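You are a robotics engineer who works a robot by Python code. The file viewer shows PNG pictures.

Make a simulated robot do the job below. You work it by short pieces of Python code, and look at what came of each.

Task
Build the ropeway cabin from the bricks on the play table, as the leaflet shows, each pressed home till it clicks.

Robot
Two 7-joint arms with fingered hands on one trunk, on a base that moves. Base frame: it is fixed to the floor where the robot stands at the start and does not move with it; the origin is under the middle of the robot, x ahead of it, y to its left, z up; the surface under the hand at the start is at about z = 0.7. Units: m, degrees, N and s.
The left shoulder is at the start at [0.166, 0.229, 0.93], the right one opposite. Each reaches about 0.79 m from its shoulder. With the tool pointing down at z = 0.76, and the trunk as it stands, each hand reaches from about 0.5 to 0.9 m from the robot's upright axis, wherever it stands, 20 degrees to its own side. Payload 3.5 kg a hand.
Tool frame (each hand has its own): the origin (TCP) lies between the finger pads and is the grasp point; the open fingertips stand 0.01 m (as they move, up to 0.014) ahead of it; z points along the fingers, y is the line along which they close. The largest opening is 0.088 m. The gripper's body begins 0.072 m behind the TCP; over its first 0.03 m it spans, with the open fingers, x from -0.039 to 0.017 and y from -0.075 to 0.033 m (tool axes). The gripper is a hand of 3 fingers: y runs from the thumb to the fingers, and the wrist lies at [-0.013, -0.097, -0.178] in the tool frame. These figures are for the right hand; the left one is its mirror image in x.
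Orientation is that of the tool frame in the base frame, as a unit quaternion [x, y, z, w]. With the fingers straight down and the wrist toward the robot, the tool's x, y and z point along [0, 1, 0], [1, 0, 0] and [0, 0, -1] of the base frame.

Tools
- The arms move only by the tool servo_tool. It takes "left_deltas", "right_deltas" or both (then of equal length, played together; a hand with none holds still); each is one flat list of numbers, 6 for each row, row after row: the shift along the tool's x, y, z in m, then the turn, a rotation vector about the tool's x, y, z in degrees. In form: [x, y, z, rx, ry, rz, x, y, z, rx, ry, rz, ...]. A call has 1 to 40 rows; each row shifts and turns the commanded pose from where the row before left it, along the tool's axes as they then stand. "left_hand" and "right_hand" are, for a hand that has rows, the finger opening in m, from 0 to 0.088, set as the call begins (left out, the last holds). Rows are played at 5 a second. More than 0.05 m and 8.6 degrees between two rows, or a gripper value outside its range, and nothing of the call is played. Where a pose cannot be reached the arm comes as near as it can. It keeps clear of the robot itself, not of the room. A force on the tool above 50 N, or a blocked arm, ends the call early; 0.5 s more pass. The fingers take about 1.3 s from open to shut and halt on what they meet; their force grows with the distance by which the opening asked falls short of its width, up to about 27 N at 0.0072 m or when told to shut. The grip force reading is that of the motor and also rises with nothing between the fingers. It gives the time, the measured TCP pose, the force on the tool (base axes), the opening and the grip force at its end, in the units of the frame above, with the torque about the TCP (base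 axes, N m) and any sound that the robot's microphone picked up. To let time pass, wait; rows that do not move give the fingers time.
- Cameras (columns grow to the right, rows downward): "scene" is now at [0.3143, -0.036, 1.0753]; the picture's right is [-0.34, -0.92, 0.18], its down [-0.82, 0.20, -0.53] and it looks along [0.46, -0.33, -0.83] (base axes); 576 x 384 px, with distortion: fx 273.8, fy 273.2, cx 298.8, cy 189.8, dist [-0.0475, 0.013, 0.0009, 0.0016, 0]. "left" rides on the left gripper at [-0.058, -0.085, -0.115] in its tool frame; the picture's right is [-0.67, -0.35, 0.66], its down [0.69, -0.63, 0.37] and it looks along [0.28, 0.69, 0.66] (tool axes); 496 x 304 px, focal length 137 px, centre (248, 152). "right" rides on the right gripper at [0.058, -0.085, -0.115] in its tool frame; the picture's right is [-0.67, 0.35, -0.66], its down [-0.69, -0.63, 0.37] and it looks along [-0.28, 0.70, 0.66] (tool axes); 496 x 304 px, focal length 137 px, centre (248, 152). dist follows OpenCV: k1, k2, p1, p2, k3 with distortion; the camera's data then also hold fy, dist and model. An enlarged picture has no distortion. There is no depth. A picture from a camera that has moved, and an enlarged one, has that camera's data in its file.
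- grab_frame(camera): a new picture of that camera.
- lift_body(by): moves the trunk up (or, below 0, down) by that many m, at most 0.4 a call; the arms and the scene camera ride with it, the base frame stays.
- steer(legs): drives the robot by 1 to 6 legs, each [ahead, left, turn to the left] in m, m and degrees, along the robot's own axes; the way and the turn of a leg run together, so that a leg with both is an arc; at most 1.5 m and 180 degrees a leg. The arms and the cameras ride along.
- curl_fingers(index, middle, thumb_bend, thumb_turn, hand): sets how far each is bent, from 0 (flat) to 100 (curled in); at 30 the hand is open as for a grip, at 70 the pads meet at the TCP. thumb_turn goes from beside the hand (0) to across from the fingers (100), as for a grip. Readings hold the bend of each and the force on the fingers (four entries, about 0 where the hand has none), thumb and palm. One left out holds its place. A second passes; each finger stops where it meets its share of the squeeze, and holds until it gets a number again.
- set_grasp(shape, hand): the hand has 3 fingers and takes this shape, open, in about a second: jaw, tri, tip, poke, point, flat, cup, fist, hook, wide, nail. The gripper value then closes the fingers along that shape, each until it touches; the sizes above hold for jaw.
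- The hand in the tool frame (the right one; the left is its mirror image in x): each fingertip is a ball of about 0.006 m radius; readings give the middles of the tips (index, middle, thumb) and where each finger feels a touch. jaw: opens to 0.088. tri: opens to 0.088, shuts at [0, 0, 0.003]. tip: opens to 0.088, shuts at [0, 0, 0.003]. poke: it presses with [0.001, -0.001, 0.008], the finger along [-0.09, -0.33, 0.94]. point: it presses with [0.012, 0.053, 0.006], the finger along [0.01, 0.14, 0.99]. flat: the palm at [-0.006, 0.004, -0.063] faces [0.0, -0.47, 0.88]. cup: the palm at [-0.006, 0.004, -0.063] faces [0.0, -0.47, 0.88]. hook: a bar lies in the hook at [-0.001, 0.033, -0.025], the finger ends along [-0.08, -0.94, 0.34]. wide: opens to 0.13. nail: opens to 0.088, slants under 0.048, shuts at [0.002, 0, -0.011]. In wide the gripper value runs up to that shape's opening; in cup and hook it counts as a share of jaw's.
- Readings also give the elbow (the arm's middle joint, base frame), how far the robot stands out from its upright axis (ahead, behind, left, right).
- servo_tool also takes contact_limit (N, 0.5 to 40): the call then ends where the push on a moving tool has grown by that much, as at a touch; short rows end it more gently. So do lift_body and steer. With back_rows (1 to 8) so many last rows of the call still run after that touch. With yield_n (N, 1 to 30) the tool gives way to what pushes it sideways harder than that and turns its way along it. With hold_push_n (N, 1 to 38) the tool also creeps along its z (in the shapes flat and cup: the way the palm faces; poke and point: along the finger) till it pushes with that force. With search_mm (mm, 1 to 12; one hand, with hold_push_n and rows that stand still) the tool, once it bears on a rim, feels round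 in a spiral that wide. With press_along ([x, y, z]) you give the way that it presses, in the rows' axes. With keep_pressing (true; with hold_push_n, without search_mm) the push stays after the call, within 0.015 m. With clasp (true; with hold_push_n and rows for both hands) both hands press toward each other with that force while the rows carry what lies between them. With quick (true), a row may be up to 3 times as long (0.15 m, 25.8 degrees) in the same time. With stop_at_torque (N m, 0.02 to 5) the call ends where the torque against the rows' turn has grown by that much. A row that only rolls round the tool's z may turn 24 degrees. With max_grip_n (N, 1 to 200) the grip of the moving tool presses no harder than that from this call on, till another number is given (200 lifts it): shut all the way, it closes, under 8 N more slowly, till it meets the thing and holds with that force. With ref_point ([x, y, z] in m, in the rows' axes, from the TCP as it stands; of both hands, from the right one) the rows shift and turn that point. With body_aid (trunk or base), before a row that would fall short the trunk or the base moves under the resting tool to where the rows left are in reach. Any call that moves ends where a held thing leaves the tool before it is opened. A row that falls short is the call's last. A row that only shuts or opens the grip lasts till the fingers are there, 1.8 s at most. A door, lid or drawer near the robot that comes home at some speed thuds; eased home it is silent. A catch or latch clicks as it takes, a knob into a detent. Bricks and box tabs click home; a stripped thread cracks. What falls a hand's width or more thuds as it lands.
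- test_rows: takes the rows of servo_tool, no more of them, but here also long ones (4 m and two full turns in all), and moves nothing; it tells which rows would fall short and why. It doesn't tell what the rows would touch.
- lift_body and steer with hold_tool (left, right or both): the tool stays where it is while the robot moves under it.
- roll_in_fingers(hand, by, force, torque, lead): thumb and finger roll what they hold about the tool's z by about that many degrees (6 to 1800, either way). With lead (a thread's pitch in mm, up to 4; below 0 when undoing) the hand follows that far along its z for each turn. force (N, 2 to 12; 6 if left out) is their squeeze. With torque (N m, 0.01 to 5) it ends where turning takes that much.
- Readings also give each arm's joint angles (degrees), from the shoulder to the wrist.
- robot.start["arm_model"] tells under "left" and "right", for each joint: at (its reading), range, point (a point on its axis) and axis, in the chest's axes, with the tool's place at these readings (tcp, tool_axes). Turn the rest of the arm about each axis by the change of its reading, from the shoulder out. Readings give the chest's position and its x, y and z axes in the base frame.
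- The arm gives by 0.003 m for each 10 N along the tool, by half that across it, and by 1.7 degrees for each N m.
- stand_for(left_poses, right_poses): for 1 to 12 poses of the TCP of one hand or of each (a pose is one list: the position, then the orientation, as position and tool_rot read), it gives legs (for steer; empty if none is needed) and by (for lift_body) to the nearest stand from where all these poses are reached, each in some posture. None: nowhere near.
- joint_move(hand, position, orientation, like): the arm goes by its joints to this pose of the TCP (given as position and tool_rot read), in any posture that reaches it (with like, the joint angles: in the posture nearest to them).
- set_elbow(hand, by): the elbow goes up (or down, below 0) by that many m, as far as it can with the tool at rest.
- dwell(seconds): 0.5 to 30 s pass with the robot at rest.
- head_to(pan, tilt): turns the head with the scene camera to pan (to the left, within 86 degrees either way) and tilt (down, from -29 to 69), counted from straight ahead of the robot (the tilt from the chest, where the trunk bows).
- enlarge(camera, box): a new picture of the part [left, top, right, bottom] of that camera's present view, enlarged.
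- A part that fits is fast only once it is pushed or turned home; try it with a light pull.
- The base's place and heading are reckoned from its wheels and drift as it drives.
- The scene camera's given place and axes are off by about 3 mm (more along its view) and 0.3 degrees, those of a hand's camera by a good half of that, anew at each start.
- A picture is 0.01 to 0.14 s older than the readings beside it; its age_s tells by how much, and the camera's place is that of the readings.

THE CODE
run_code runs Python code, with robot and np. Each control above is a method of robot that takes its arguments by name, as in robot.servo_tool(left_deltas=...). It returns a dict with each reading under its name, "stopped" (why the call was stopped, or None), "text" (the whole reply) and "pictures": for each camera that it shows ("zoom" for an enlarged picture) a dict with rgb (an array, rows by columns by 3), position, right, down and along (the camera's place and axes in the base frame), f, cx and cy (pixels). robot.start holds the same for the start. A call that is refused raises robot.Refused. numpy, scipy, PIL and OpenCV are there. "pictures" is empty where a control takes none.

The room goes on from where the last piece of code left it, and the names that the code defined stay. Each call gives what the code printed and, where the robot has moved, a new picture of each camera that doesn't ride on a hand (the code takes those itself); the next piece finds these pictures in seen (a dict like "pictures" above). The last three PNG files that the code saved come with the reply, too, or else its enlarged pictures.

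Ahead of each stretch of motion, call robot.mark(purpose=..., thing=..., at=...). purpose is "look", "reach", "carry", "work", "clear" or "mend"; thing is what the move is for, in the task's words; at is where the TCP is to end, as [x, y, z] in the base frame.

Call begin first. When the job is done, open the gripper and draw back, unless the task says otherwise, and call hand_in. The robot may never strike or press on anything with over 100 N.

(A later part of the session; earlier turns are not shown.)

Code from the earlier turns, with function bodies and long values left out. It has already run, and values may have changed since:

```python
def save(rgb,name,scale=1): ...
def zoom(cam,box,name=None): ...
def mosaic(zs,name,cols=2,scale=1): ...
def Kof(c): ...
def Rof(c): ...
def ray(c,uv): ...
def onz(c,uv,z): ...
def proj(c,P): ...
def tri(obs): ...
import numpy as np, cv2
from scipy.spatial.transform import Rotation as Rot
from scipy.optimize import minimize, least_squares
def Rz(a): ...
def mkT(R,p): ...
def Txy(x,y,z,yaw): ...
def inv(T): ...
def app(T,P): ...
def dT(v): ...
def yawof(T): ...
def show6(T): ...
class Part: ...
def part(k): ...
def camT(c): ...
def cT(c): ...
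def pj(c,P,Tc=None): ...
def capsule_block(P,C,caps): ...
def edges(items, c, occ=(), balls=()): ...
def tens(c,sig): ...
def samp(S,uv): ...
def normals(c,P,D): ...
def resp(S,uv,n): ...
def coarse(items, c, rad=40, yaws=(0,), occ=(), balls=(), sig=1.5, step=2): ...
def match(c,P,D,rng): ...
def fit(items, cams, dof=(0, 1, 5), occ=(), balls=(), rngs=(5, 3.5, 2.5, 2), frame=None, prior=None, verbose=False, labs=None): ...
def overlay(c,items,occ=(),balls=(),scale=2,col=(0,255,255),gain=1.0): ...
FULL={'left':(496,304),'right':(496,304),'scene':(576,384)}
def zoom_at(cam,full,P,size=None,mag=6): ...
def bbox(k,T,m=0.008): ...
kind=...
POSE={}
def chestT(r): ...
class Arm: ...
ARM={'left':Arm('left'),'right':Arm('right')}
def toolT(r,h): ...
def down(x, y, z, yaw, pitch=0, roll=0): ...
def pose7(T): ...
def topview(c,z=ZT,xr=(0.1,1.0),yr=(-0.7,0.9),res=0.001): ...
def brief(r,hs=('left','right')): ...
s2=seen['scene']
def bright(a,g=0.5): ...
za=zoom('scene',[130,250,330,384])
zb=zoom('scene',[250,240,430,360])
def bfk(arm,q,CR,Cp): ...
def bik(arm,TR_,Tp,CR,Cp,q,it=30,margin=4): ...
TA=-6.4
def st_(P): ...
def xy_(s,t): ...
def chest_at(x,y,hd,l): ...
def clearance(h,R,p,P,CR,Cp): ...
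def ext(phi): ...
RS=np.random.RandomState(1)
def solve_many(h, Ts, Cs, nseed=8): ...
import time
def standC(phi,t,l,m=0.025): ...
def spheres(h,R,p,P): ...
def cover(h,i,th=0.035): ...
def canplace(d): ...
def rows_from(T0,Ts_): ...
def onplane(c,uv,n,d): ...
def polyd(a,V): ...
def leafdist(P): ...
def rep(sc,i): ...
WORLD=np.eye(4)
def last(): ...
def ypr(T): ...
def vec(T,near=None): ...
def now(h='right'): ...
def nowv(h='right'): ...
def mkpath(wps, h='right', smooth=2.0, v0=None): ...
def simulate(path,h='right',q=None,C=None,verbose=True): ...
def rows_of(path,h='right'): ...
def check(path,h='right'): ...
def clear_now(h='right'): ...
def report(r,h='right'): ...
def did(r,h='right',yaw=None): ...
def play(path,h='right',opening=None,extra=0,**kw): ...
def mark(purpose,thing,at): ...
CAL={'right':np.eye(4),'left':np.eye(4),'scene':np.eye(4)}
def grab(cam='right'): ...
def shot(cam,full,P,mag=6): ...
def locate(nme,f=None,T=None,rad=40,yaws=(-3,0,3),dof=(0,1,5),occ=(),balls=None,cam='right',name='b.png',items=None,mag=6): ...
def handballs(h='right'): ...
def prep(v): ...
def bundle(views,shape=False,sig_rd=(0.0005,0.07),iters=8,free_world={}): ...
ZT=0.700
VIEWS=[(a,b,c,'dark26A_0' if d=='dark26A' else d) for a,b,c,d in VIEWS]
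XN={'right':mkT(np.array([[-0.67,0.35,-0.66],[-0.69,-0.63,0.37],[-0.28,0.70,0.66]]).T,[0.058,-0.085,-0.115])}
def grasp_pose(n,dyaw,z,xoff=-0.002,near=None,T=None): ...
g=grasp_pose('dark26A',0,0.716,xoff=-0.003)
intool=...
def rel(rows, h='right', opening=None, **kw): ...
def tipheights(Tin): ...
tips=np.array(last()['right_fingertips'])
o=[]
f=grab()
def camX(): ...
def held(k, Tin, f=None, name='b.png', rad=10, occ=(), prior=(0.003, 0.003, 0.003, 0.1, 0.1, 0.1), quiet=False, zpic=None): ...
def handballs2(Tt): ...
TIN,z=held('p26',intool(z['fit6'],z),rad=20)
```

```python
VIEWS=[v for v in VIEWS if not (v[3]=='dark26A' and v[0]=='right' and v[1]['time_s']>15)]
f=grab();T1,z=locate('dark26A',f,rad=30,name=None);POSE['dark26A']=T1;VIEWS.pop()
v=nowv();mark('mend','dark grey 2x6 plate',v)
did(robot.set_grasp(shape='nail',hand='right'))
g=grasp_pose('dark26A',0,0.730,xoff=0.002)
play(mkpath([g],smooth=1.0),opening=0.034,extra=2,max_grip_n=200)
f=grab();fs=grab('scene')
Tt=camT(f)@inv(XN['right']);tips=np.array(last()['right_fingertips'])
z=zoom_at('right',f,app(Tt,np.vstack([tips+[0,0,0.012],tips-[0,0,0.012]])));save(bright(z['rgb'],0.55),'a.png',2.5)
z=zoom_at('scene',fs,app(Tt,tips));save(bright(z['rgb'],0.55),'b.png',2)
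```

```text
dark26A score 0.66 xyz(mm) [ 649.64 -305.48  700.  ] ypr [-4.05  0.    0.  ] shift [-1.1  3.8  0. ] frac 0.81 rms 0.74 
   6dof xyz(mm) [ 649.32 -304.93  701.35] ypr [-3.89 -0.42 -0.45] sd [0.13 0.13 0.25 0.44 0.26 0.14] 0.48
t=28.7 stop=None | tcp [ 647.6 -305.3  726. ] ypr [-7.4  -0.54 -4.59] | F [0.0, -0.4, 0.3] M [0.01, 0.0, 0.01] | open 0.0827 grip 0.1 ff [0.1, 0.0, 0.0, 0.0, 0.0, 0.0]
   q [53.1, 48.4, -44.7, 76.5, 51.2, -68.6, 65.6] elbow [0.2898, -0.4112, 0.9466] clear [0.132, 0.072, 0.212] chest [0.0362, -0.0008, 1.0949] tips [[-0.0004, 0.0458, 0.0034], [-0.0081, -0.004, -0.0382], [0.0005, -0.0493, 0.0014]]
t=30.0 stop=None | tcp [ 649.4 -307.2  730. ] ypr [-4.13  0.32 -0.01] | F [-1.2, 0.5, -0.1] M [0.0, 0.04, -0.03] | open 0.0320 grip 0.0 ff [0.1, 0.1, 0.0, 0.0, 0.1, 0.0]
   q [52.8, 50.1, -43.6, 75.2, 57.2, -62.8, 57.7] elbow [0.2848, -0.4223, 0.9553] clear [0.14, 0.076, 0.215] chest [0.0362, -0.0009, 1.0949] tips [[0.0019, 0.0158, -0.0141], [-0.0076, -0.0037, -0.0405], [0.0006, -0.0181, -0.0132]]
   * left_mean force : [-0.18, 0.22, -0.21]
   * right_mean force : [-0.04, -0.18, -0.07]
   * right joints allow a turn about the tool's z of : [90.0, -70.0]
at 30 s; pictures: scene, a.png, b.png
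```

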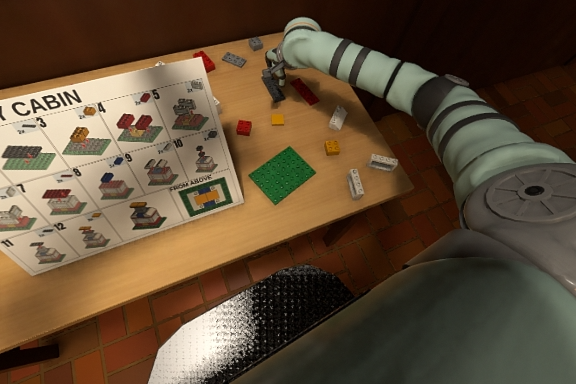

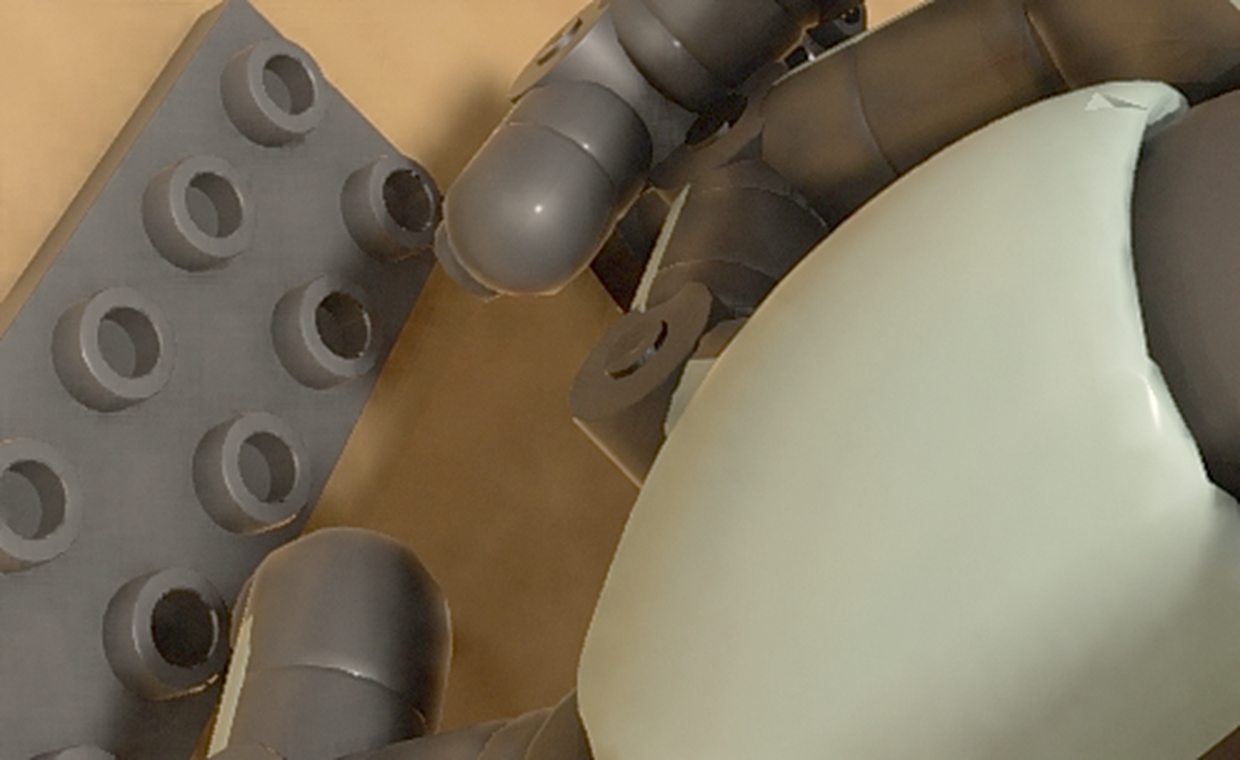

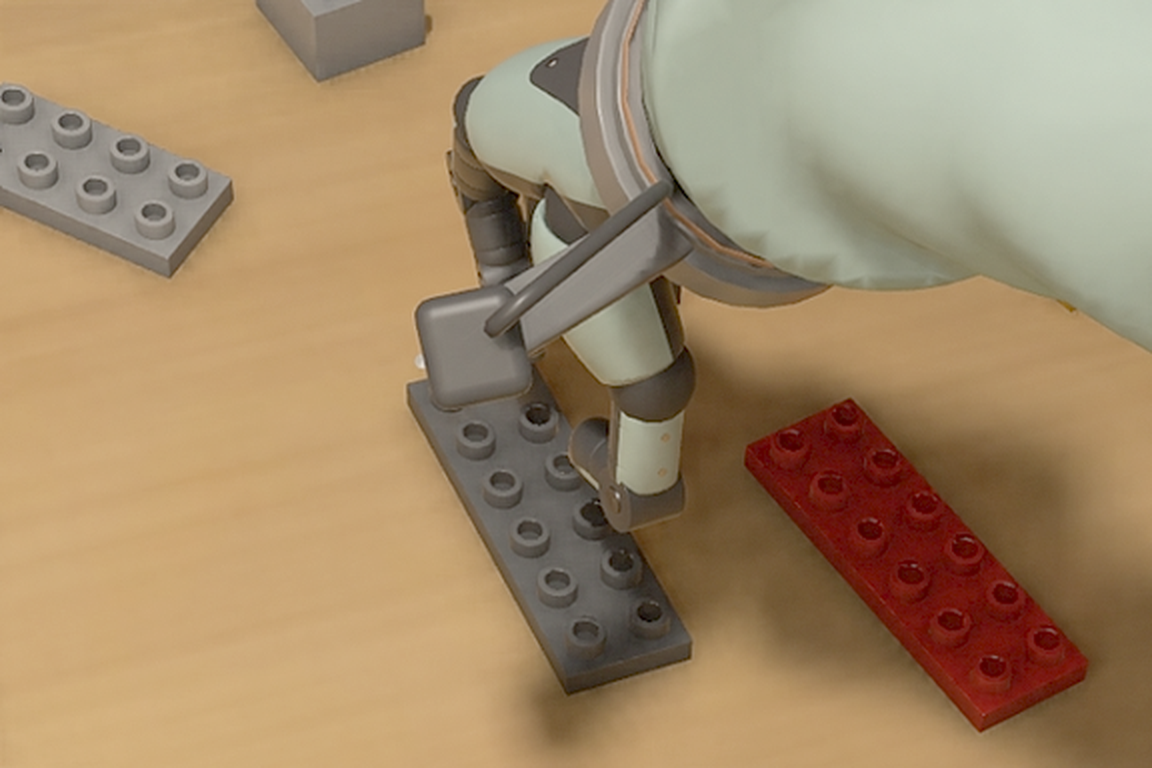

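```python
def drawballs(z,Tc_tool,P,r=0.006,scale=2.5,g=0.55):
    im=cv2.resize(bright(z['rgb'],g),None,fx=scale,fy=scale,interpolation=cv2.INTER_CUBIC)
    for p_ in P:
        q=app(inv(Tc_tool),p_);n=q/np.linalg.norm(q);a=np.cross(n,[0,0,1.]);a/=np.linalg.norm(a);b=np.cross(n,a)
        for t in np.arange(0,6.28,0.15):
            u=pj(z,q+r*(a*np.cos(t)+b*np.sin(t)),np.eye(4))[0];cv2.circle(im,tuple(((u+.5)*scale-.5).round().astype(int).tolist()),2,(0,255,255),-1)
    return im
z=zoom_at('right',f,app(Tt,tips[[0,2]]));save(drawballs(z,camX(),tips[[0,2]]),'a.png');znail=z
fl=grab('left');z=zoom_at('left',fl,app(Tt,tips[[0,2]]));save(bright(z['rgb'],0.55),'b.png',3)
print(last()['right_bend'])
```

```text
[72.0, 94.0, 44.0, 100.0]
at 30 s; pictures: a.png, b.png
```

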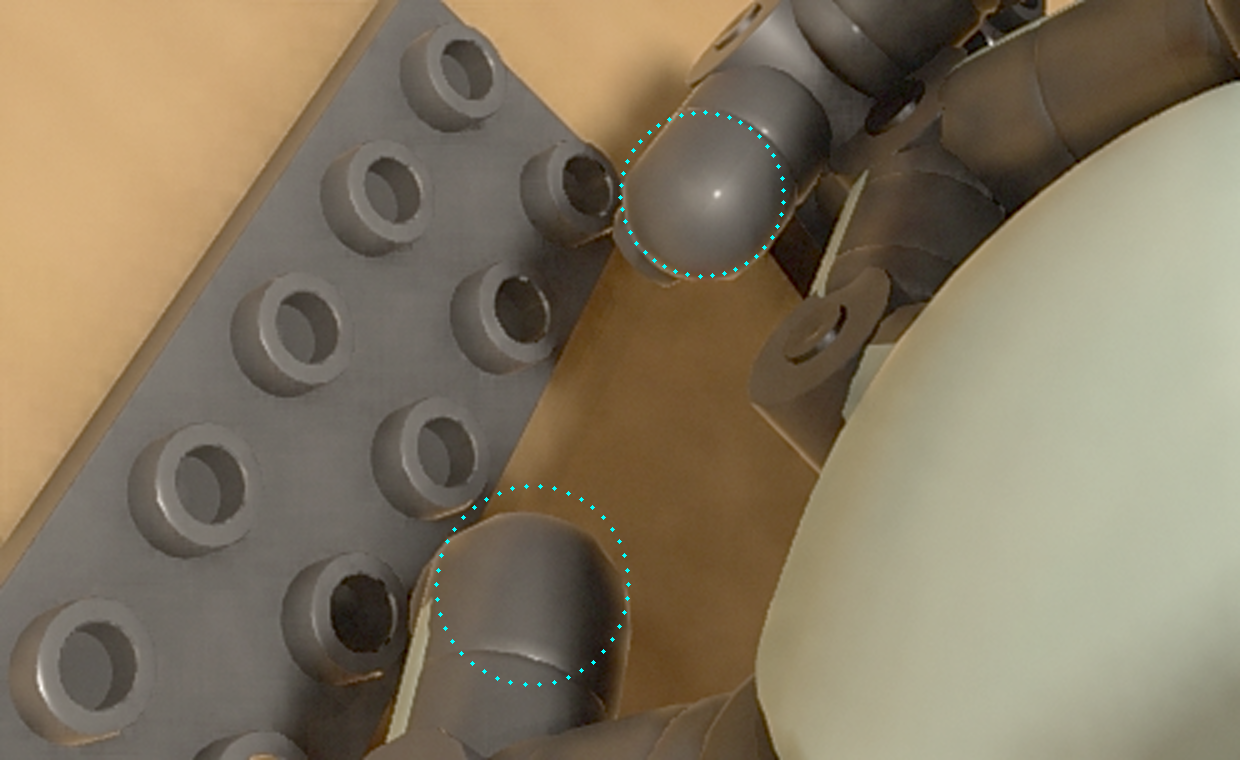

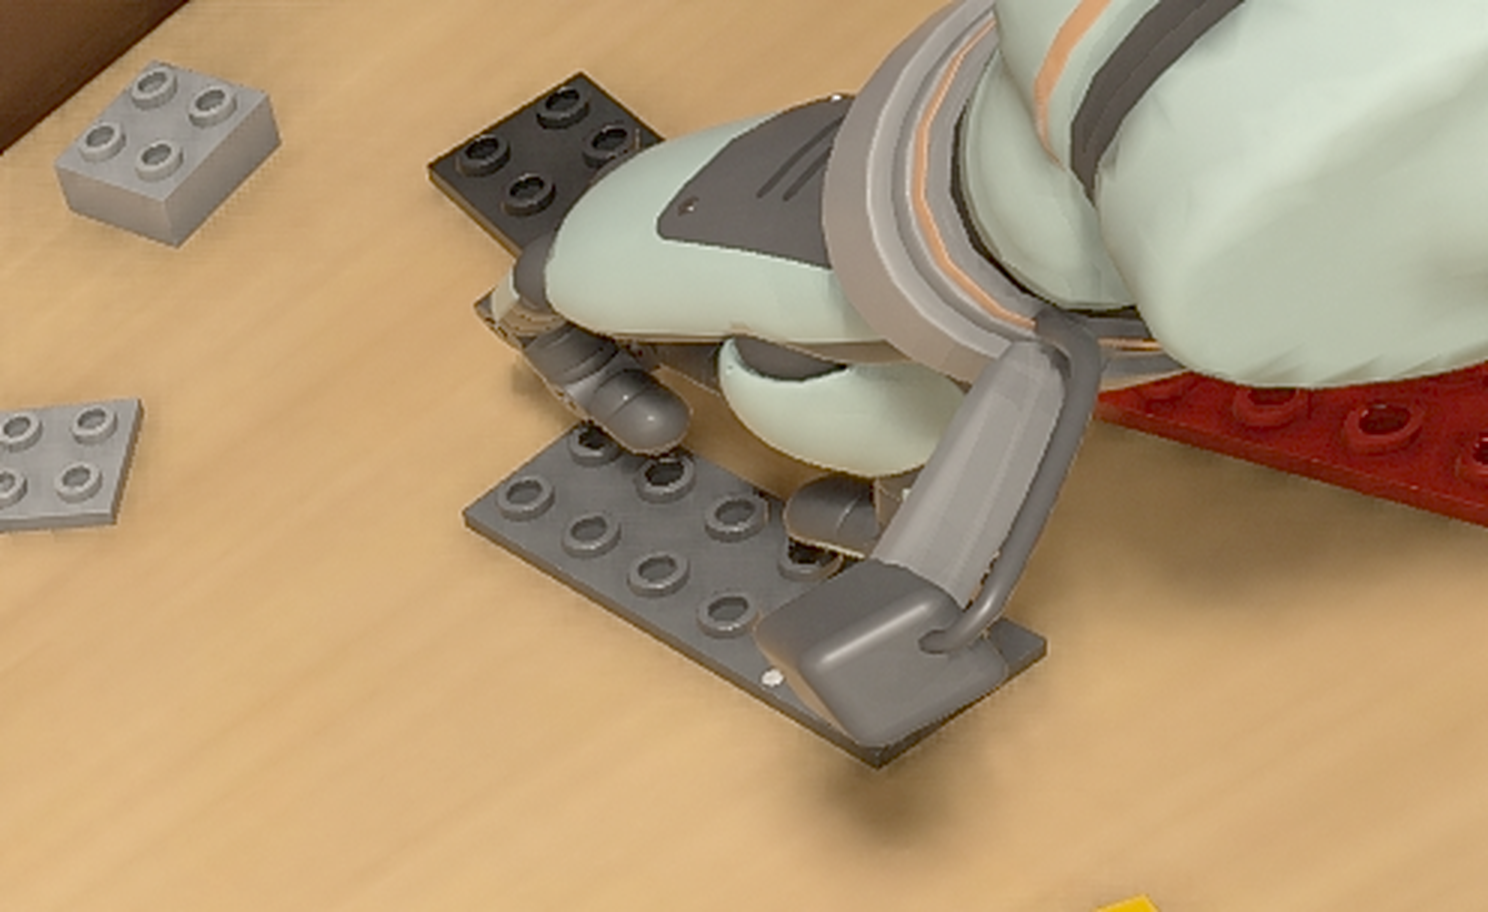

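```python
def elbow_to(q,T,C,dz,h='right'):
    arm=ARM[h];z0_=arm.fk(q,C)[1][3,2]
    for i in range(120):
        F,P,A=arm.fk(q,C);J=np.vstack([np.cross(A,F[:3,3]-P).T,0.2*A.T]);n=np.linalg.svd(J)[2][-1]
        gz=np.r_[np.cross(A[:3],P[3]-P[:3])[:,2],np.zeros(4)]@n
        if abs(gz)<0.01 or (P[3,2]-z0_-dz)*np.sign(dz)>=0:break
        q2=q+n*2*np.sign(gz*dz)
        if (np.minimum(q2-arm.rng[:,0],arm.rng[:,1]-q2)<5).any():break
        q,e=arm.ik(T,q2,C)
    return q
def W(s,t,z,yaw,*a): x,y=xy_(s,t);return (x,y,z,yaw)+tuple(a)
def gyaw(n,near,step=90,off=0):
    y=yawof(POSE[n])+off;return y+step*np.round((near-y)/step)
BU=yawof(POSE['base'])+180;BV=BU-90;BC=POSE['base'][:3,3]
JOB=[('dark26A',86,BV,.714),('dark26B',160,BV,.714),('yelA',70,BU,.725),('yelB',98,BU,.725),('red24A',10,BV,.725),('red24B',30,BV,.725),
('win3',103,BV,.765),('win1',70,BV,.765),('win2',139,BU,.765),('win4',40,BU,.765),('red26A',96,BV,.778),('red26B',84,BV,.778),('blue',92,BV,.79),('slopeA',-52,BV,.79),('slopeB',28,BV,.79),
('greyA',5,BV,.81),('greyB',16,BV,.83),('black',-16,BU,.842),('tileA',66,BV,.848),('tileB',14,BV,.848)]
def jobsim(stand,q,verbose=True,jobs=JOB):
    C=standC(*stand,m=0.03);v=np.r_[POSE['dark26A'][:2,3],0.75,-4,0,0];out=[]
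    C0_=inv(WORLD)@chestT(last())
    for f_ in np.linspace(0,1,20):
        D=inv(C0_)@C;Ci=C0_@mkT(Rot.from_rotvec(Rot.from_matrix(D[:3,:3]).as_rotvec()*f_).as_matrix(),D[:3,3]*f_);q,e=ARM['right'].ik(down(*v),q,Ci)
    for n,yw,py,pz in jobs:
        yw=gyaw(n,yw);P=POSE[n][:3,3];s,t,_=st_(P);far=t>0.42;zt=max(pz+0.03,0.79)
        g=(P[0],P[1],0.715,yw);gh=(P[0],P[1],0.79,yw);ph=(BC[0],BC[1],zt,py);pl=(BC[0],BC[1],pz,py)
        if s>0.3 and t>0.3:
            via=[W(0.2,0.27,zt,(py+yw)/2),W(max(s,0.42),0.28,0.82,yw)]
        else: via=[]
        res=[]
        if far:
            p=mkpath(via,v0=v);a=simulate(p,q=q,C=C,verbose=False);res.append(a);q=elbow_to(a['Q'][-1],down(*p[-1]),C,0.3)
            p=mkpath([W(max(s,0.42),t,0.82,yw),gh,g,gh,W(max(s,0.42),t,0.82,yw)]+via[::-1]+[ph,pl,ph],v0=p[-1])
        else: p=mkpath(via+[gh,g,gh]+via[::-1]+[ph,pl,ph],v0=v)
        a=simulate(p,q=q,C=C,verbose=False);res.append(a);q=a['Q'][-1];v=p[-1]
        mar=np.vstack([r['mar'] for r in res])
        o=(n,max(r['err'] for r in res),min(r['leaf'].min() for r in res),min(r['self'].min() for r in res),mar.min(),mar.min(0).argmin()+1);out.append(o)
        if verbose:print('  %-8s err %.3f leaf %.3f self %.3f mar %.0f j%d'%o,q.round(0))
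    return out
qn=np.array(last()['right_joint angles'])
for s in [(phi,t,l) for phi in (60,75,90) for t in (0.3,0.4,0.5) for l in (0.15,0.2)]:
    o=jobsim(s,qn,False)
    print(s,'short:',[(a[0],round(a[1],3),a[5]) for a in o if a[1]>0.002],'leaf:',[(a[0],round(a[2],3)) for a in o if a[2]<0.025],'self',round(min(a[3] for a in o),3))
```

```text
np.float64(0.023)), ('red24A', np.float64(0.001)), ('red24B', np.float64(0.007)), ('win1', np.float64(0.024)), ('win4', np.float64(0.024)), ('red26B', np.float64(-0.035)), ('blue', np.float64(-0.031)), ('slopeB', np.float64(-0.023)), ('greyA', np.float64(0.004)), ('greyB', np.float64(-0.024))] self -0.066
(75, 0.5, 0.2) short: [('dark26A', np.float64(0.036), np.int64(1)), ('dark26B', np.float64(0.036), np.int64(1)), ('yelA', np.float64(0.034), np.int64(1)), ('red24A', np.float64(0.036), np.int64(1)), ('red24B', np.float64(0.027), np.int64(1)), ('win4', np.float64(0.117), np.int64(3)), ('red26A', np.float64(0.22), np.int64(3)), ('red26B', np.float64(0.22), np.int64(3)), ('blue', np.float64(0.225), np.int64(3)), ('slopeA', np.float64(0.225), np.int64(3)), ('slopeB', np.float64(0.225), np.int64(3)), ('greyA', np.float64(0.222), np.int64(3)), ('greyB', np.float64(0.087), np.int64(1)), ('tileB', np.float64(0.037), np.int64(1))] leaf: [('dark26B', np.float64(-0.011)), ('red26B', np.float64(-0.03)), ('blue', np.float64(-0.045)), ('slopeB', np.float64(-0.013)), ('greyA', np.float64(0.022))] self -0.02
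(90, 0.3, 0.15) short: [('dark26A', np.float64(0.123), np.int64(2)), ('dark26B', np.float64(0.132), np.int64(1)), ('yelA', np.float64(0.071), np.int64(1)), ('yelB', np.float64(0.11), np.int64(3)), ('red24A', np.float64(0.134), np.int64(1)), ('red24B', np.float64(0.056), np.int64(3)), ('win3', np.float64(0.058), np.int64(3)), ('win1', np.float64(0.058), np.int64(4)), ('win2', np.float64(0.054), np.int64(3)), ('win4', np.float64(0.179), np.int64(1)), ('red26A', np.float64(0.09), np.int64(1)), ('red26B', np.float64(0.09), np.int64(1)), ('blue', np.float64(0.093), np.int64(1)), ('slopeA', np.float64(0.108), np.int64(1)), ('slopeB', np.float64(0.093), np.int64(1)), ('greyA', np.float64(0.097), np.int64(1)), ('greyB', np.float64(0.1), np.int64(1)), ('black', np.float64(0.093), np.int64(1)), ('tileA', np.float64(0.101), np.int64(1)), ('tileB', np.float64(0.101), np.int64(1))] leaf: [('dark26A', np.float64(0.015)), ('dark26B', np.float64(0.008)), ('red24A', np.float64(-0.025)), ('red24B', np.float64(0.006)), ('win3', np.float64(0.015)), ('greyB', np.float64(-0.014))] self -0.065
(90, 0.3, 0.2) short: [('dark26A', np.float64(0.097), np.int64(1)), ('dark26B', np.float64(0.147), np.int64(1)), ('yelA', np.float64(0.031), np.int64(1)), ('yelB', np.float64(0.104), np.int64(1)), ('red24A', np.float64(0.086), np.int64(1)), ('red24B', np.float64(0.092), np.int64(1)), ('win3', np.float64(0.069), np.int64(1)), ('win1', np.float64(0.11), np.int64(1)), ('win2', np.float64(0.074), np.int64(1)), ('win4', np.float64(0.046), np.int64(1)), ('red26A', np.float64(0.074), np.int64(1)), ('red26B', np.float64(0.074), np.int64(1)), ('blue', np.float64(0.079), np.int64(1)), ('slopeA', np.float64(0.117), np.int64(1)), ('slopeB', np.float64(0.079), np.int64(1)), ('greyA', np.float64(0.094), np.int64(1)),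 ('greyB', np.float64(0.095), np.int64(1)), ('black', np.float64(0.088), np.int64(1)), ('tileA', np.float64(0.101), np.int64(1)), ('tileB', np.float64(0.101), np.int64(1))] leaf: [('dark26B', np.float64(0.008)), ('red24A', np.float64(0.021)), ('red24B', np.float64(-0.051)), ('greyB', np.float64(-0.028))] self -0.062
(90, 0.4, 0.15) short: [('dark26A', np.float64(0.153), np.int64(1)), ('dark26B', np.float64(0.105), np.int64(1)), ('yelA', np.float64(0.088), np.int64(1)), ('yelB', np.float64(0.127), np.int64(1)), ('red24A', np.float64(0.147), np.int64(1)), ('red24B', np.float64(0.09), np.int64(1)), ('win4', np.float64(0.108), np.int64(3)), ('red26A', np.float64(0.005), np.int64(4)), ('red26B', np.float64(0.005), np.int64(3)), ('blue', np.float64(0.01), np.int64(1)), ('slopeA', np.float64(0.01), np.int64(1)), ('slopeB', np.float64(0.01), np.int64(1)), ('greyA', np.float64(0.015), np.int64(1)), ('greyB', np.float64(0.019), np.int64(1)), ('black', np.float64(0.015), np.int64(3)), ('tileA', np.float64(0.022), np.int64(4)), ('tileB', np.float64(0.022), np.int64(3))] leaf: [('dark26B', np.float64(0.018)), ('red24A', np.float64(-0.003)), ('red24B', np.float64(-0.002)), ('win3', np.float64(0.016)), ('win1', np.float64(0.009)), ('win2', np.float64(0.017)), ('win4', np.float64(0.012)), ('red26A', np.float64(0.012)), ('red26B', np.float64(0.019)), ('black', np.float64(0.014)), ('tileB', np.float64(0.006))] self 0.029
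(90, 0.4, 0.2) short: [('dark26A', np.float64(0.138), np.int64(1)), ('dark26B', np.float64(0.124), np.int64(1)), ('yelA', np.float64(0.058), np.int64(1)), ('yelB', np.float64(0.11), np.int64(1)), ('red24A', np.float64(0.108), np.int64(1)), ('red24B', np.float64(0.087), np.int64(1)), ('win3', np.float64(0.087), np.int64(1)), ('win1', np.float64(0.099), np.int64(1)), ('win2', np.float64(0.089), np.int64(1)), ('win4', np.float64(0.187), np.int64(4)), ('red26A', np.float64(0.243), np.int64(4)), ('red26B', np.float64(0.243), np.int64(4)), ('blue', np.float64(0.249), np.int64(4)), ('slopeA', np.float64(0.249), np.int64(4)), ('slopeB', np.float64(0.249), np.int64(4)), ('greyA', np.float64(0.258), np.int64(4)), ('greyB', np.float64(0.266), np.int64(4)), ('black', np.float64(0.262), np.int64(1)), ('tileA', np.float64(0.055), np.int64(2)), ('tileB', np.float64(0.055), np.int64(2))] leaf: [('dark26B', np.float64(0.018)), ('red24A', np.float64(0.008)), ('red24B', np.float64(-0.051)), ('red26B', np.float64(-0.019)), ('blue', np.float64(-0.032)), ('slopeB', np.float64(0.003)), ('greyB', np.float64(0.001))] self -0.07
(90, 0.5, 0.15) short: [('dark26A', np.float64(0.197), np.int64(1)), ('dark26B', np.float64(0.125), np.int64(1)), ('yelA', np.float64(0.124), np.int64(1)), ('yelB', np.float64(0.135), np.int64(1)), ('red24A', np.float64(0.159), np.int64(1)), ('red24B', np.float64(0.087), np.int64(1)), ('win3', np.float64(0.088), np.int64(1)), ('win1', np.float64(0.086), np.int64(1)), ('win2', np.float64(0.031), np.int64(1)), ('win4', np.float64(0.144), np.int64(4)), ('red26A', np.float64(0.185), np.int64(1)), ('red26B', np.float64(0.185), np.int64(4)), ('blue', np.float64(0.188), np.int64(4)), ('slopeA', np.float64(0.188), np.int64(4)), ('slopeB', np.float64(0.188), np.int64(4)), ('greyA',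 np.float64(0.193), np.int64(4)), ('greyB', np.float64(0.198), np.int64(4)), ('black', np.float64(0.194), np.int64(4)), ('tileB', np.float64(0.06), np.int64(3))] leaf: [('dark26A', np.float64(-0.002)), ('dark26B', np.float64(0.004)), ('yelA', np.float64(0.009)), ('red24A', np.float64(-0.037)), ('red24B', np.float64(-0.055)), ('red26B', np.float64(-0.037)), ('blue', np.float64(-0.038)), ('slopeB', np.float64(-0.024)), ('greyA', np.float64(-0.003)), ('greyB', np.float64(-0.025)), ('black', np.float64(0.003)), ('tileA', np.float64(0.021)), ('tileB', np.float64(-0.028))] self -0.073
(90, 0.5, 0.2) short: [('dark26A', np.float64(0.034), np.int64(2)), ('dark26B', np.float64(0.088), np.int64(1)), ('yelA', np.float64(0.085), np.int64(1)), ('yelB', np.float64(0.008), np.int64(4)), ('red24A', np.float64(0.034), np.int64(2)), ('red24B', np.float64(0.034), np.int64(2)), ('win3', np.float64(0.034), np.int64(2)), ('win1', np.float64(0.034), np.int64(2)), ('win2', np.float64(0.031), np.int64(2)), ('win4', np.float64(0.139), np.int64(3)), ('red26A', np.float64(0.185), np.int64(3)), ('red26B', np.float64(0.185), np.int64(3)), ('blue', np.float64(0.189), np.int64(3)), ('slopeA', np.float64(0.189), np.int64(3)), ('slopeB', np.float64(0.189), np.int64(3)), ('greyA', np.float64(0.186), np.int64(2)), ('greyB', np.float64(0.03), np.int64(2)), ('black', np.float64(0.022), np.int64(2)), ('tileA', np.float64(0.028), np.int64(2)), ('tileB', np.float64(0.208), np.int64(2))] leaf: [('dark26A', np.float64(0.021)), ('dark26B', np.float64(-0.049)), ('yelB', np.float64(-0.054)), ('red24A', np.float64(-0.042)), ('red24B', np.float64(-0.05)), ('win3', np.float64(-0.038)), ('red26B', np.float64(0.004)), ('blue', np.float64(-0.015)), ('slopeB', np.float64(0.02)), ('greyA', np.float64(0.003)), ('greyB', np.float64(-0.05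)), ('black', np.float64(0.001))] self -0.073
at 30 s; pictures: none, as the robot has not moved
```

```python
def comfy(h,Ts,Cs,nseed=10):
    arm=ARM[h];Ts=np.array(Ts);Cs=np.array(Cs);nT,nC=len(Ts),len(Cs)
    it_,ic=np.meshgrid(np.arange(nT),np.arange(nC),indexing='ij');it_=it_.ravel();ic=ic.ravel()
    Wp=Ts[it_,:3,:3]@[-0.013,-0.097,-0.178]+Ts[it_,:3,3];Sh=Cs[ic,:3,:3]@[0.04,-0.232,0.02]+Cs[ic,:3,3]
    d=np.linalg.norm(Wp-Sh,axis=1);ok=np.where((d<0.60)&(d>0.2))[0]
    best=np.full(nT*nC,-1.);bq=np.zeros((nT*nC,7))
    lo=np.array([0,20,-110,50,0,-110,-30]);hi=np.array([120,80,0,110,130,-50,110])
    for s in range(nseed):
        q=lo+(hi-lo)*RS.rand(len(ok),7);CR=Cs[ic[ok],:3,:3];Cp=Cs[ic[ok],:3,3]
        q,e=bik(arm,Ts[it_[ok],:3,:3],Ts[it_[ok],:3,3],CR,Cp,q,it=22,margin=10)
        R,p,P,A=bfk(arm,q,CR,Cp);a,b,c=clearance(h,R,p,P,CR,Cp)
        good=(e<1e-3)&(c>0.03)&(b>0.01)&(q[:,3]>22)&(q[:,3]<132)&(q[:,5]<-15)&(q[:,0]>-35)
        sc=np.where(good,a,-1);m=sc>best[ok];best[ok[m]]=sc[m];bq[ok[m]]=q[m]
    return best.reshape(nT,nC),bq.reshape(nT,nC,7)
PO={'dark26A':(86,-94),'dark26B':(160,-20),'yelA':(70,160,-20),'yelB':(8,98),'red24A':(10,),'red24B':(30,),'win1':(70,160,-20),'win2':(49,139,-41),'win3':(13,103),'win4':(-50,40,130),
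'red26A':(96,),'red26B':(84,-96),'blue':(92,2),'slopeA':(-52,128),'slopeB':(28,),'greyA':(5,95),'greyB':(16,106),'black':(-16,74),'tileA':(66,-24,156),'tileB':(14,104)}
TL3=[];Ts3=[]
for n,ys in PO.items():
    for y in ys: TL3.append((n,y));Ts3.append(down(*POSE[n][:2,3],0.712,gyaw(n,y)))
for n,z in (('Lo',0.72),('Mid',0.79),('Hi',0.87)):
    for y in (BV,BU): TL3.append((n,int(y)));Ts3.append(down(BC[0],BC[1],z,y))
ST3=[(phi,round(float(t),2),l,m) for phi in (0,15,30,45,60) for t in np.arange(0.1,0.81,0.1) for l in (0.08,0.15,0.22) for m in (0.03,0.1,0.17)]
t0=time.time();sc3,q3=comfy('right',Ts3,[standC(*s) for s in ST3],nseed=14);print(time.time()-t0)
for j,(n,y) in enumerate(TL3):
    s=''
    for l in (0.08,0.15,0.22):
        for phi in (0,15,30,45,60):
            ts=[st[1] for i,st in enumerate(ST3) if st[0]==phi and st[2]==l and st[3]==0.03 and sc3[j,i]>0.035]
            if ts:s+=' %d:%.1f-%.1f'%(phi,min(ts),max(ts))
        s+=' |'
    print(n,y,'%.3f'%sc3[j].max(),s.replace('0.','.'))
```

```text
19.666207790374756
dark26A 86 0.234  0:.2-.5 15:.1-.6 30:.1-.6 45:.1-.5 60:.1-.5 | 15:.2-.5 30:.1-.5 45:.1-.5 60:.1-.5 | 45:.1-.4 60:.1-.4 |
dark26A -94 0.127  0:.3-.7 15:.2-.7 30:.1-.7 45:.1-.7 60:.1-.6 | 0:.4-.7 15:.3-.7 30:.2-.7 45:.1-.7 60:.1-.6 | 30:.4-.6 45:.2-.6 60:.1-.6 |
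dark26B 160 0.003  | | |
dark26B -20 0.002  | | |
yelA 70 0.191  0:.1-.8 15:.1-.7 30:.4-.7 45:.4-.6 60:.4-.4 | 0:.1-.7 15:.1-.7 30:.1-.7 45:.3-.6 60:.4-.6 | 0:.1-.6 15:.1-.6 30:.1-.6 45:.1-.6 60:.1-.6 |
yelA 160 0.202  0:.1-.8 15:.1-.8 30:.1-.7 45:.1-.7 60:.1-.5 | 0:.1-.7 15:.1-.7 30:.1-.7 45:.1-.7 60:.1-.3 | 0:.2-.6 15:.1-.6 30:.1-.6 45:.1-.6 60:.1-.6 |
yelA -20 0.157  0:.6-.8 15:.6-.8 30:.6-.8 45:.6-.8 60:.7-.7 | 0:.1-.8 15:.1-.8 30:.1-.8 45:.6-.8 60:.6-.7 | 0:.1-.8 15:.1-.8 30:.1-.8 45:.1-.8 60:.1-.7 |
yelB 8 0.074  0:.4-.5 15:.3-.6 30:.2-.5 45:.1-.5 60:.1-.5 | 30:.3-.4 45:.2-.5 60:.1-.5 | 60:.3-.4 |
yelB 98 0.143  15:.5-.5 30:.3-.6 45:.2-.5 60:.1-.4 | 45:.4-.5 60:.2-.5 | |
red24A 10 0.178  0:.5-.6 15:.3-.6 30:.2-.6 45:.1-.6 60:.1-.5 | 30:.4-.6 45:.2-.6 60:.1-.5 | 60:.3-.5 |
red24B 30 0.047  | 60:.5-.5 | |
win1 70 0.200  0:.5-.8 15:.5-.8 30:.5-.7 | 0:.1-.8 15:.1-.7 30:.5-.7 45:.4-.7 | 0:.1-.7 15:.1-.7 30:.1-.7 45:.1-.6 60:.1-.4 |
win1 160 0.215  0:.1-.8 15:.1-.8 30:.5-.8 45:.6-.6 60:.4-.5 | 0:.1-.8 15:.1-.8 30:.1-.8 45:.1-.4 60:.5-.7 | 0:.1-.7 15:.1-.7 30:.1-.7 45:.1-.7 60:.1-.7 |
win1 -20 0.216  0:.7-.8 15:.7-.8 30:.6-.8 45:.6-.8 60:.7-.7 | 0:.6-.8 15:.8-.8 30:.7-.8 45:.7-.8 60:.7-.7 | 0:.1-.8 15:.1-.8 30:.1-.8 45:.1-.8 60:.4-.7 |
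win2 49 0.289  0:.5-.7 15:.5-.7 30:.4-.6 45:.4-.6 | 0:.1-.7 15:.4-.7 30:.4-.6 45:.5-.6 60:.5-.5 | 0:.1-.6 15:.1-.6 30:.1-.6 45:.1-.6 60:.2-.2 |
win2 139 0.302  0:.1-.6 15:.4-.7 30:.4-.7 45:.4-.6 60:.3-.5 | 0:.1-.7 15:.1-.7 30:.1-.6 45:.1-.5 60:.3-.5 | 0:.1-.6 15:.1-.6 30:.1-.6 45:.1-.6 60:.1-.5 |
win2 -41 0.244  0:.6-.8 15:.6-.8 30:.6-.8 45:.6-.7 60:.4-.4 | 0:.5-.8 15:.1-.8 30:.5-.8 45:.5-.7 60:.4-.7 | 0:.1-.8 15:.1-.8 30:.1-.6 45:.1-.7 60:.1-.7 |
win3 13 0.047  0:.2-.7 15:.1-.7 30:.1-.7 45:.1-.6 60:.1-.5 | 0:.3-.7 15:.2-.7 30:.1-.7 45:.1-.6 60:.1-.5 | 0:.5-.6 15:.4-.6 30:.3-.6 45:.2-.6 60:.1-.5 |
win3 103 0.093  0:.4-.7 15:.3-.7 30:.2-.6 45:.1-.6 60:.1-.5 | 15:.4-.6 30:.3-.6 45:.2-.6 60:.1-.6 | 45:.4-.5 60:.2-.5 |
win4 -50 0.333  15:.2-.4 30:.1-.4 45:.1-.4 60:.1-.4 | 45:.1-.4 60:.1-.4 | 60:.2-.2 |
win4 40 0.418  15:.1-.2 30:.1-.3 45:.1-.3 60:.1-.2 | 45:.1-.1 60:.1-.2 | |
win4 130 -1.000  | | |
red26A 96 0.270  0:.1-.5 15:.1-.5 30:.1-.5 45:.1-.5 60:.1-.4 | 0:.2-.3 15:.1-.4 30:.1-.5 45:.1-.5 60:.1-.4 | 30:.2-.3 45:.1-.4 60:.1-.4 |
red26B 84 0.069  15:.5-.5 30:.3-.5 45:.2-.5 60:.1-.4 | 45:.4-.4 60:.3-.5 | |
red26B -96 0.057  60:.7-.8 | 60:.5-.5 | 45:.8-.8 |
blue 92 0.052  0:.4-.6 15:.3-.6 30:.2-.6 45:.1-.6 60:.1-.5 | 15:.4-.5 30:.3-.6 45:.2-.5 60:.1-.5 | 45:.3-.5 60:.2-.5 |
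blue 2 -0.018  | | |
slopeA -52 0.180  0:.4-.8 15:.5-.8 30:.1-.8 45:.5-.7 60:.4-.6 | 0:.1-.8 15:.1-.8 30:.1-.8 45:.1-.7 60:.5-.7 | 0:.1-.7 15:.1-.7 30:.1-.7 45:.1-.7 60:.1-.7 |
slopeA 128 0.264  0:.1-.4 15:.1-.4 30:.1-.4 45:.1-.3 60:.1-.2 | 0:.1-.5 15:.1-.5 30:.1-.5 45:.1-.5 60:.1-.5 | 0:.2-.3 15:.1-.4 30:.1-.5 45:.1-.5 60:.1-.5 |
slopeB 28 0.145  15:.4-.6 30:.3-.6 45:.2-.5 60:.1-.4 | 45:.3-.5 60:.2-.5 | 60:.4-.6 |
greyA 5 -1.000  | | |
greyA 95 -1.000  | | |
greyB 16 0.082  | 45:.6-.6 60:.4-.6 | 60:.5-.6 |
greyB 106 -0.044  | | |
black -16 0.231  0:.2-.6 15:.1-.7 30:.1-.6 45:.1-.6 60:.1-.6 | 0:.3-.5 15:.2-.6 30:.1-.6 45:.1-.6 60:.1-.6 | 30:.3-.4 45:.1-.5 60:.1-.5 |
black 74 0.328  15:.2-.4 30:.1-.4 45:.1-.4 60:.1-.4 | 45:.1-.3 60:.1-.3 | |
tileA 66 0.158  0:.1-.8 15:.1-.8 30:.1-.7 45:.1-.7 60:.1-.6 | 0:.1-.7 15:.1-.7 30:.1-.7 45:.1-.7 60:.1-.6 | 0:.2-.6 15:.1-.6 30:.1-.6 45:.1-.6 60:.1-.6 |
tileA -24 0.056  0:.1-.8 15:.1-.8 30:.5-.8 45:.7-.7 60:.5-.7 | 0:.1-.8 15:.1-.8 30:.1-.8 45:.1-.8 60:.1-.6 | 0:.2-.8 15:.1-.8 30:.1-.8 45:.1-.8 60:.1-.6 |
tileA 156 0.147  0:.2-.4 15:.1-.4 30:.1-.4 45:.1-.7 60:.1-.3 | 0:.4-.6 15:.2-.6 30:.1-.7 45:.1-.6 60:.1-.6 | 30:.3-.5 45:.2-.6 60:.1-.6 |
tileB 14 0.323  0:.1-.5 15:.1-.5 30:.1-.5 45:.1-.5 60:.1-.4 | 0:.1-.4 15:.1-.5 30:.1-.5 45:.1-.5 60:.1-.4 | 15:.2-.3 30:.1-.4 45:.1-.4 60:.1-.4 |
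tileB 104 0.380  15:.1-.3 30:.1-.3 45:.1-.3 60:.1-.3 | 45:.1-.2 60:.1-.2 | |
Lo 12 0.074  0:.1-.8 15:.1-.7 30:.1-.8 45:.7-.8 60:.8-.8 | 0:.1-.8 15:.1-.8 30:.1-.8 45:.1-.7 60:.6-.8 | 0:.1-.8 15:.1-.8 30:.1-.8 45:.1-.5 60:.1-.8 |
Lo 102 0.049  0:.1-.7 15:.1-.7 30:.1-.7 45:.1-.5 | 0:.1-.8 15:.1-.8 30:.1-.8 45:.1-.8 60:.1-.5 | 0:.1-.8 15:.1-.8 30:.1-.8 45:.1-.8 60:.1-.7 |
Mid 12 0.070  0:.1-.8 15:.1-.8 30:.8-.8 45:.7-.8 60:.6-.8 | 0:.1-.8 15:.1-.8 30:.1-.8 45:.1-.8 60:.7-.8 | 0:.1-.8 15:.1-.8 30:.1-.8 45:.1-.8 60:.1-.8 |
Mid 102 0.059  0:.1-.6 15:.1-.6 30:.1-.1 | 0:.1-.8 15:.1-.8 30:.1-.7 45:.1-.5 | 0:.1-.8 15:.1-.8 30:.1-.8 45:.1-.8 60:.1-.5 |
Hi 12 0.078  0:.1-.8 15:.1-.8 30:.1-.8 45:.7-.8 60:.6-.7 | 0:.1-.8 15:.1-.8 30:.1-.8 45:.7-.8 60:.6-.8 | 0:.1-.8 15:.1-.8 30:.1-.8 45:.1-.8 60:.6-.8 |
Hi 102 0.083  0:.1-.5 15:.1-.2 30:.1-.2 | 0:.1-.6 15:.1-.6 30:.1-.5 45:.1-.1 | 0:.1-.8 15:.1-.8 30:.1-.7 45:.1-.5 60:.1-.1 |
at 30 s; pictures: none, as the robot has not moved
```

```python
def calib(c,cam):
    T=inv(WORLD)@camT(c)@CAL[cam];d={k:v for k,v in c.items() if k in('f','fy','cx','cy','dist','rgb')}
    d.update(position=T[:3,3],right=T[:3,0],down=T[:3,1],along=T[:3,2]);return d
zc=calib(za,'scene');zd=calib(zb,'scene')
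for z in (0.7,0.75,0.8,0.85):
    P=np.vstack([onz(zc,np.array([(178,561),(319,421),(872,103),(1018,76)])/2,z),onz(zd,np.array([(550,222),(665,355)])/2,z)]);P[:,:2]-=[0.0018,0.0012]
    print(z,P[:,:2].round(3).tolist(),((P[0,1]+P[3,1])/2).round(4),np.hypot(P[:,0],P[:,1]).max().round(3))
c=calib(s2,'scene');print('table',st_(onz(c,np.array([(1035,468),(778,65),(0,868),(500,668),(0,222)])/2.5,ZT)).round(3))
print('wall',st_(onz(c,np.array([(945,300),(1410,168)])/2.5,0)).round(3))
def basepose():
    x,y,h=last()['robot x, y, heading'];return inv(WORLD)@Txy(x,y,0,h)
def standT(phi,s,t): x,y=xy_(s,t);return Txy(x,y,0,TA+phi)
def leg_to(phi,s,t):
    D=inv(basepose())@standT(phi,s,t);a=np.radians(yawof(D))
    if abs(a)<1e-4: return [float(D[0,3]),float(D[1,3]),0.0]
    V=np.array([[np.sin(a),-(1-np.cos(a))],[1-np.cos(a),np.sin(a)]])/a
    u=np.linalg.solve(V,D[:2,3]);return [float(u[0]),float(u[1]),float(np.degrees(a))]
def where(): B=basepose();return np.r_[yawof(B)-TA,st_(B[:3,3])[:2]].round(3)
print(where(),leg_to(30,-0.262,0.40))
```

```text
0.7 [[0.191, 0.164], [0.208, 0.112], [0.209, -0.098], [0.191, -0.151], [0.142, -0.191], [0.089, -0.202]] 0.0065 0.252
0.75 [[0.188, 0.147], [0.203, 0.099], [0.204, -0.092], [0.188, -0.141], [0.143, -0.177], [0.094, -0.187]] 0.0029 0.238
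0.8 [[0.184, 0.129], [0.198, 0.087], [0.199, -0.087], [0.184, -0.131], [0.143, -0.164], [0.099, -0.173]] -0.0008 0.226
0.85 [[0.181, 0.112], [0.193, 0.074], [0.194, -0.081], [0.181, -0.121], [0.144, -0.15], [0.105, -0.158]] -0.0044 0.217
table [[-0.003  0.002  0.7  ]
 [ 0.62  -0.     0.7  ]
 [ 0.001  0.88   0.7  ]
 [ 0.005  0.526  0.7  ]
 [ 0.622  0.877  0.7  ]]
wall [[ 0.611 -0.56   0.   ]
 [ 0.59  -2.32   0.   ]]
[ 6.4   -0.278  0.45 ] [-0.00033125548261021896, -0.05290401733645458, 23.6]
at 30 s; pictures: none, as the robot has not moved
```

```python
GONE=set(['dark26A_0'])
BUILT=[]
def register(cam='right',names_=None,rad=40,f=None,apply=True,nmax=6,verbose=True):
    global WORLD
    f=f or grab(cam);Tc=inv(WORLD)@camT(f)@CAL[cam];W_,H_=FULL[cam];cand=[]
    b=handballs2(Tc@inv(camX())) if cam=='right' else ()
    for n in (names_ or [n for n in POSE if n not in GONE and n!='base']):
        P=app(POSE[n],[0,0,part(kind[n]).h]);q=app(inv(Tc),P)
        if q[2]<0.05:continue
        u=proj(calib(f,cam),P)[0]
        if not(12<u[0]<W_-12 and 10<u[1]<H_-10):continue
        if cam=='right' and (u[0]>285 and u[1]>120+max(0,(300-u[0])) and not (u[1]>240 and u[0]<335)):continue
        if len(b) and capsule_block(P[None],Tc[:3,3],b)[0]:continue
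        if leafdist(P+(Tc[:3,3]-P)*np.linspace(0.05,1,80)[:,None]).min()<0.004:continue
        cand.append((np.linalg.norm(q),n))
    cand.sort();A=[];B=[];out=[]
    for d,n in cand[:nmax]:
        k=kind[n];T=POSE[n];z=shot(cam,f,bbox(k,T,0.012))
        try:
            M,sc=coarse([(k,T)],z,rad=rad,yaws=(-2,0,2),balls=b);M2,info=fit([(k,M@T)],[z],balls=b)
        except Exception as e: continue
        T1=M2@M@T;out.append((n,round(float(sc),2),info['frac'],((T1-T)[:2,3]*1000).round(1).tolist(),round(float(yawof(T1@inv(T))),2)))
        if sc>0.55 and info['frac']>0.7:
            for dd in ([0.02,0,0],[-0.02,0,0]): A.append(app(T,dd)[:2]);B.append(app(T1,dd)[:2])
    if verbose: print('reg',out)
    if len(A)<4: print('too few landmarks');return None
    A=np.array(A);B=np.array(B);c0=A.mean(0)
    def res(x): return np.r_[((A-c0)@Rz(x[2])[:2,:2].T+c0+x[:2]-B).ravel()*1000,x[2]*0.5]
    x=least_squares(res,np.zeros(3),loss='cauchy',f_scale=1.0,x_scale=[1e-3,1e-3,.1]).x
    M=mkT(Rz(x[2]),np.r_[c0+x[:2]-Rz(x[2])[:2,:2]@c0,0])
    print('shift mm',(x[:2]*1000).round(1),'yaw',x[2].round(2),'resid',np.abs(res(x)[:-1]).max().round(1))
    if apply: WORLD=WORLD@M
    return M
mark('reach','dark grey 2x6 plate',nowv())
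did(robot.steer(legs=[leg_to(30,-0.262,0.40)],hold_tool='right'))
print(last()['robot x, y, heading'],last()['stands out'])
register();print(where(),nowv())
```

```text
t=34.0 stop=None | tcp [ 648.4 -309.4  729. ] ypr [-4.3  -0.16  0.01] | F [0.4, -0.1, -0.6] M [-0.03, 0.03, -0.04] | open 0.0340 grip 0.1 ff [0.0, 0.0, 0.0, 0.1, 0.0, 0.0]
   q [18.3, 80.6, -30.6, 101.2, 51.8, -57.1, 86.2] elbow [0.3466, -0.4825, 1.026] clear [0.141, 0.075, 0.258] chest [0.0445, -0.0402, 1.0953] tips [[0.0009, 0.0233, -0.0101], [-0.0082, -0.0025, -0.0403], [0.0002, -0.0235, -0.0112]]
[0.0094, -0.0518, 23.2] [0.537, 0.264, 0.348, 0.596]
reg [('tileA', 1.13, 0.96, [-1.1, -1.4], -0.0), ('dark26A', 0.75, 0.9, [-1.3, -1.4], -0.12), ('red26A', 0.64, 0.76, [-1.4, -1.4], -0.05), ('black', 0.34, 0.24, [-17.8, 4.4], -3.02), ('grey24', 0.92, 0.95, [-0.9, -1.7], -0.17), ('red24A', 0.95, 0.95, [-0.2, -1.6], -0.16)]
shift mm [-1.  -1.5] yaw -0.13 resid 0.6
[29.73  -0.264  0.398] [ 0.6494937  -0.30798113  0.729      -4.16652734 -0.16196814  0.00607523]
at 34 s; pictures: scene, 257_zoom.png, 258_zoom.png, 259_zoom.png
```

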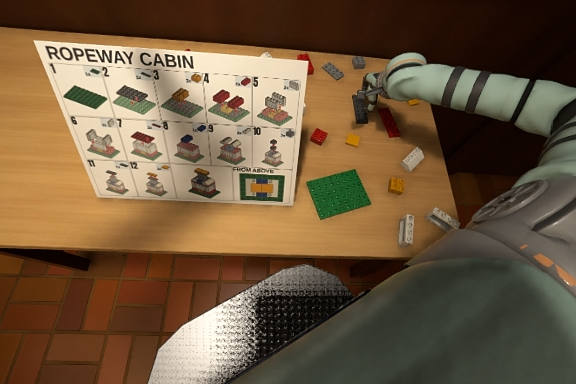

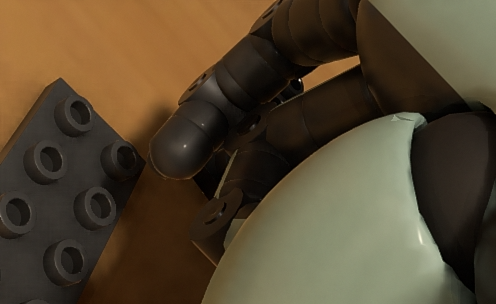

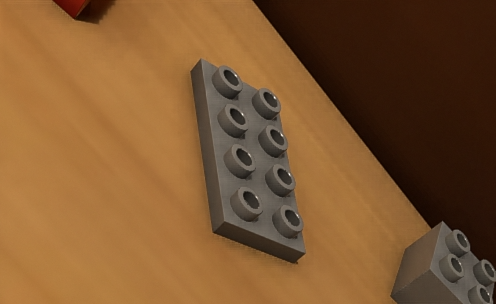

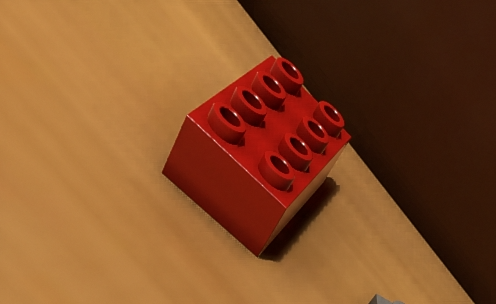

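```python
def blank(): save(np.zeros((8,8,3)),'a.png')
def tipview(f=None,name='a.png',idx=(0,2),extra=None):
    f=f or grab();Tt=camT(f)@inv(XN['right']);tp=np.array(last()['right_fingertips'])[list(idx)]
    z=zoom_at('right',f,app(Tt,np.vstack([tp+[0,0,0.012],tp-[0,0,0.012],tp*[1,1.5,1]])));save(drawballs(z,camX(),tp,scale=2),name)
f=grab();T1,z=locate('dark26A',f,rad=20,name=None);POSE['dark26A']=T1;VIEWS.pop()
g=grasp_pose('dark26A',90,0.709,xoff=0.0007,near=86)
p=mkpath([g+[0,0,0.018,-8,0,0],list(g)+[0.012]]);s=check(p)
if s['ok']:
    mark('reach','dark grey 2x6 plate',g)
    play(p,opening=0.042)
    f=grab();T1,z=locate('dark26A',f,rad=20);print('in tool',show6(intool(T1,z)));tipheights(intool(T1,z));tipview(f)
```

```text
dark26A score 0.81 xyz(mm) [ 649.44 -305.44  700.  ] ypr [-4.06  0.    0.  ] shift [-0.2  0.   0. ] frac 0.92 rms 0.49 
   6dof xyz(mm) [ 649.47 -305.41  700.08] ypr [-3.94 -0.38  0.07] sd [0.11 0.1  0.23 0.36 0.22 0.11] 0.45
sim: rows 14 ikerr 0.0002 leaf 0.142@0 table/wall 0.055 self 0.246 jointmargin 23(j5) q_end [ 33.  70. -33.  60. 141. -75. -67.] elbow [ 0.389 -0.439  0.986]
test: every row is in reach
t=37.0 stop=None | tcp [ 650.8 -306.7  710. ] ypr [85.89 -0.22  0.12] | F [-0.8, -0.3, 0.3] M [0.0, 0.02, -0.02] | open 0.0419 grip 0.1 ff [0.1, 0.0, 0.0, 0.0, 0.1, 0.0]
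   q [31.6, 69.1, -29.3, 59.9, 138.8, -77.3, -65.7] elbow [0.3844, -0.4403, 0.9861] clear [0.235, 0.056, 0.245] chest [0.0448, -0.0399, 1.0953] tips [[0.0012, 0.0268, -0.0114], [-0.0082, -0.0025, -0.0403], [0.0006, -0.0271, -0.0115]]
   * right joints allow a turn about the tool's z of : [40.0, -50.0]
dark26A score 0.88 xyz(mm) [ 651.33 -304.62  700.  ] ypr [-4.2  0.   0. ] shift [1.9 0.8 0. ] frac 0.94 rms 0.63 
   6dof xyz(mm) [ 651.13 -305.48  701.1 ] ypr [-4.48 -0.47 -0.74] sd [0.1  0.21 0.28 0.31 0.31 0.22] 0.5
in tool xyz(mm) [ 0.4   2.37 11.09] ypr [-1.8000e+02  1.0000e-02  1.7974e+02]
tips in part frame (mm) [[-0.8, 24.3, 22.6], [8.6, -5.1, 51.4], [-0.2, -29.6, 22.5]]
at 37 s; pictures: scene, b.png, a.png
```

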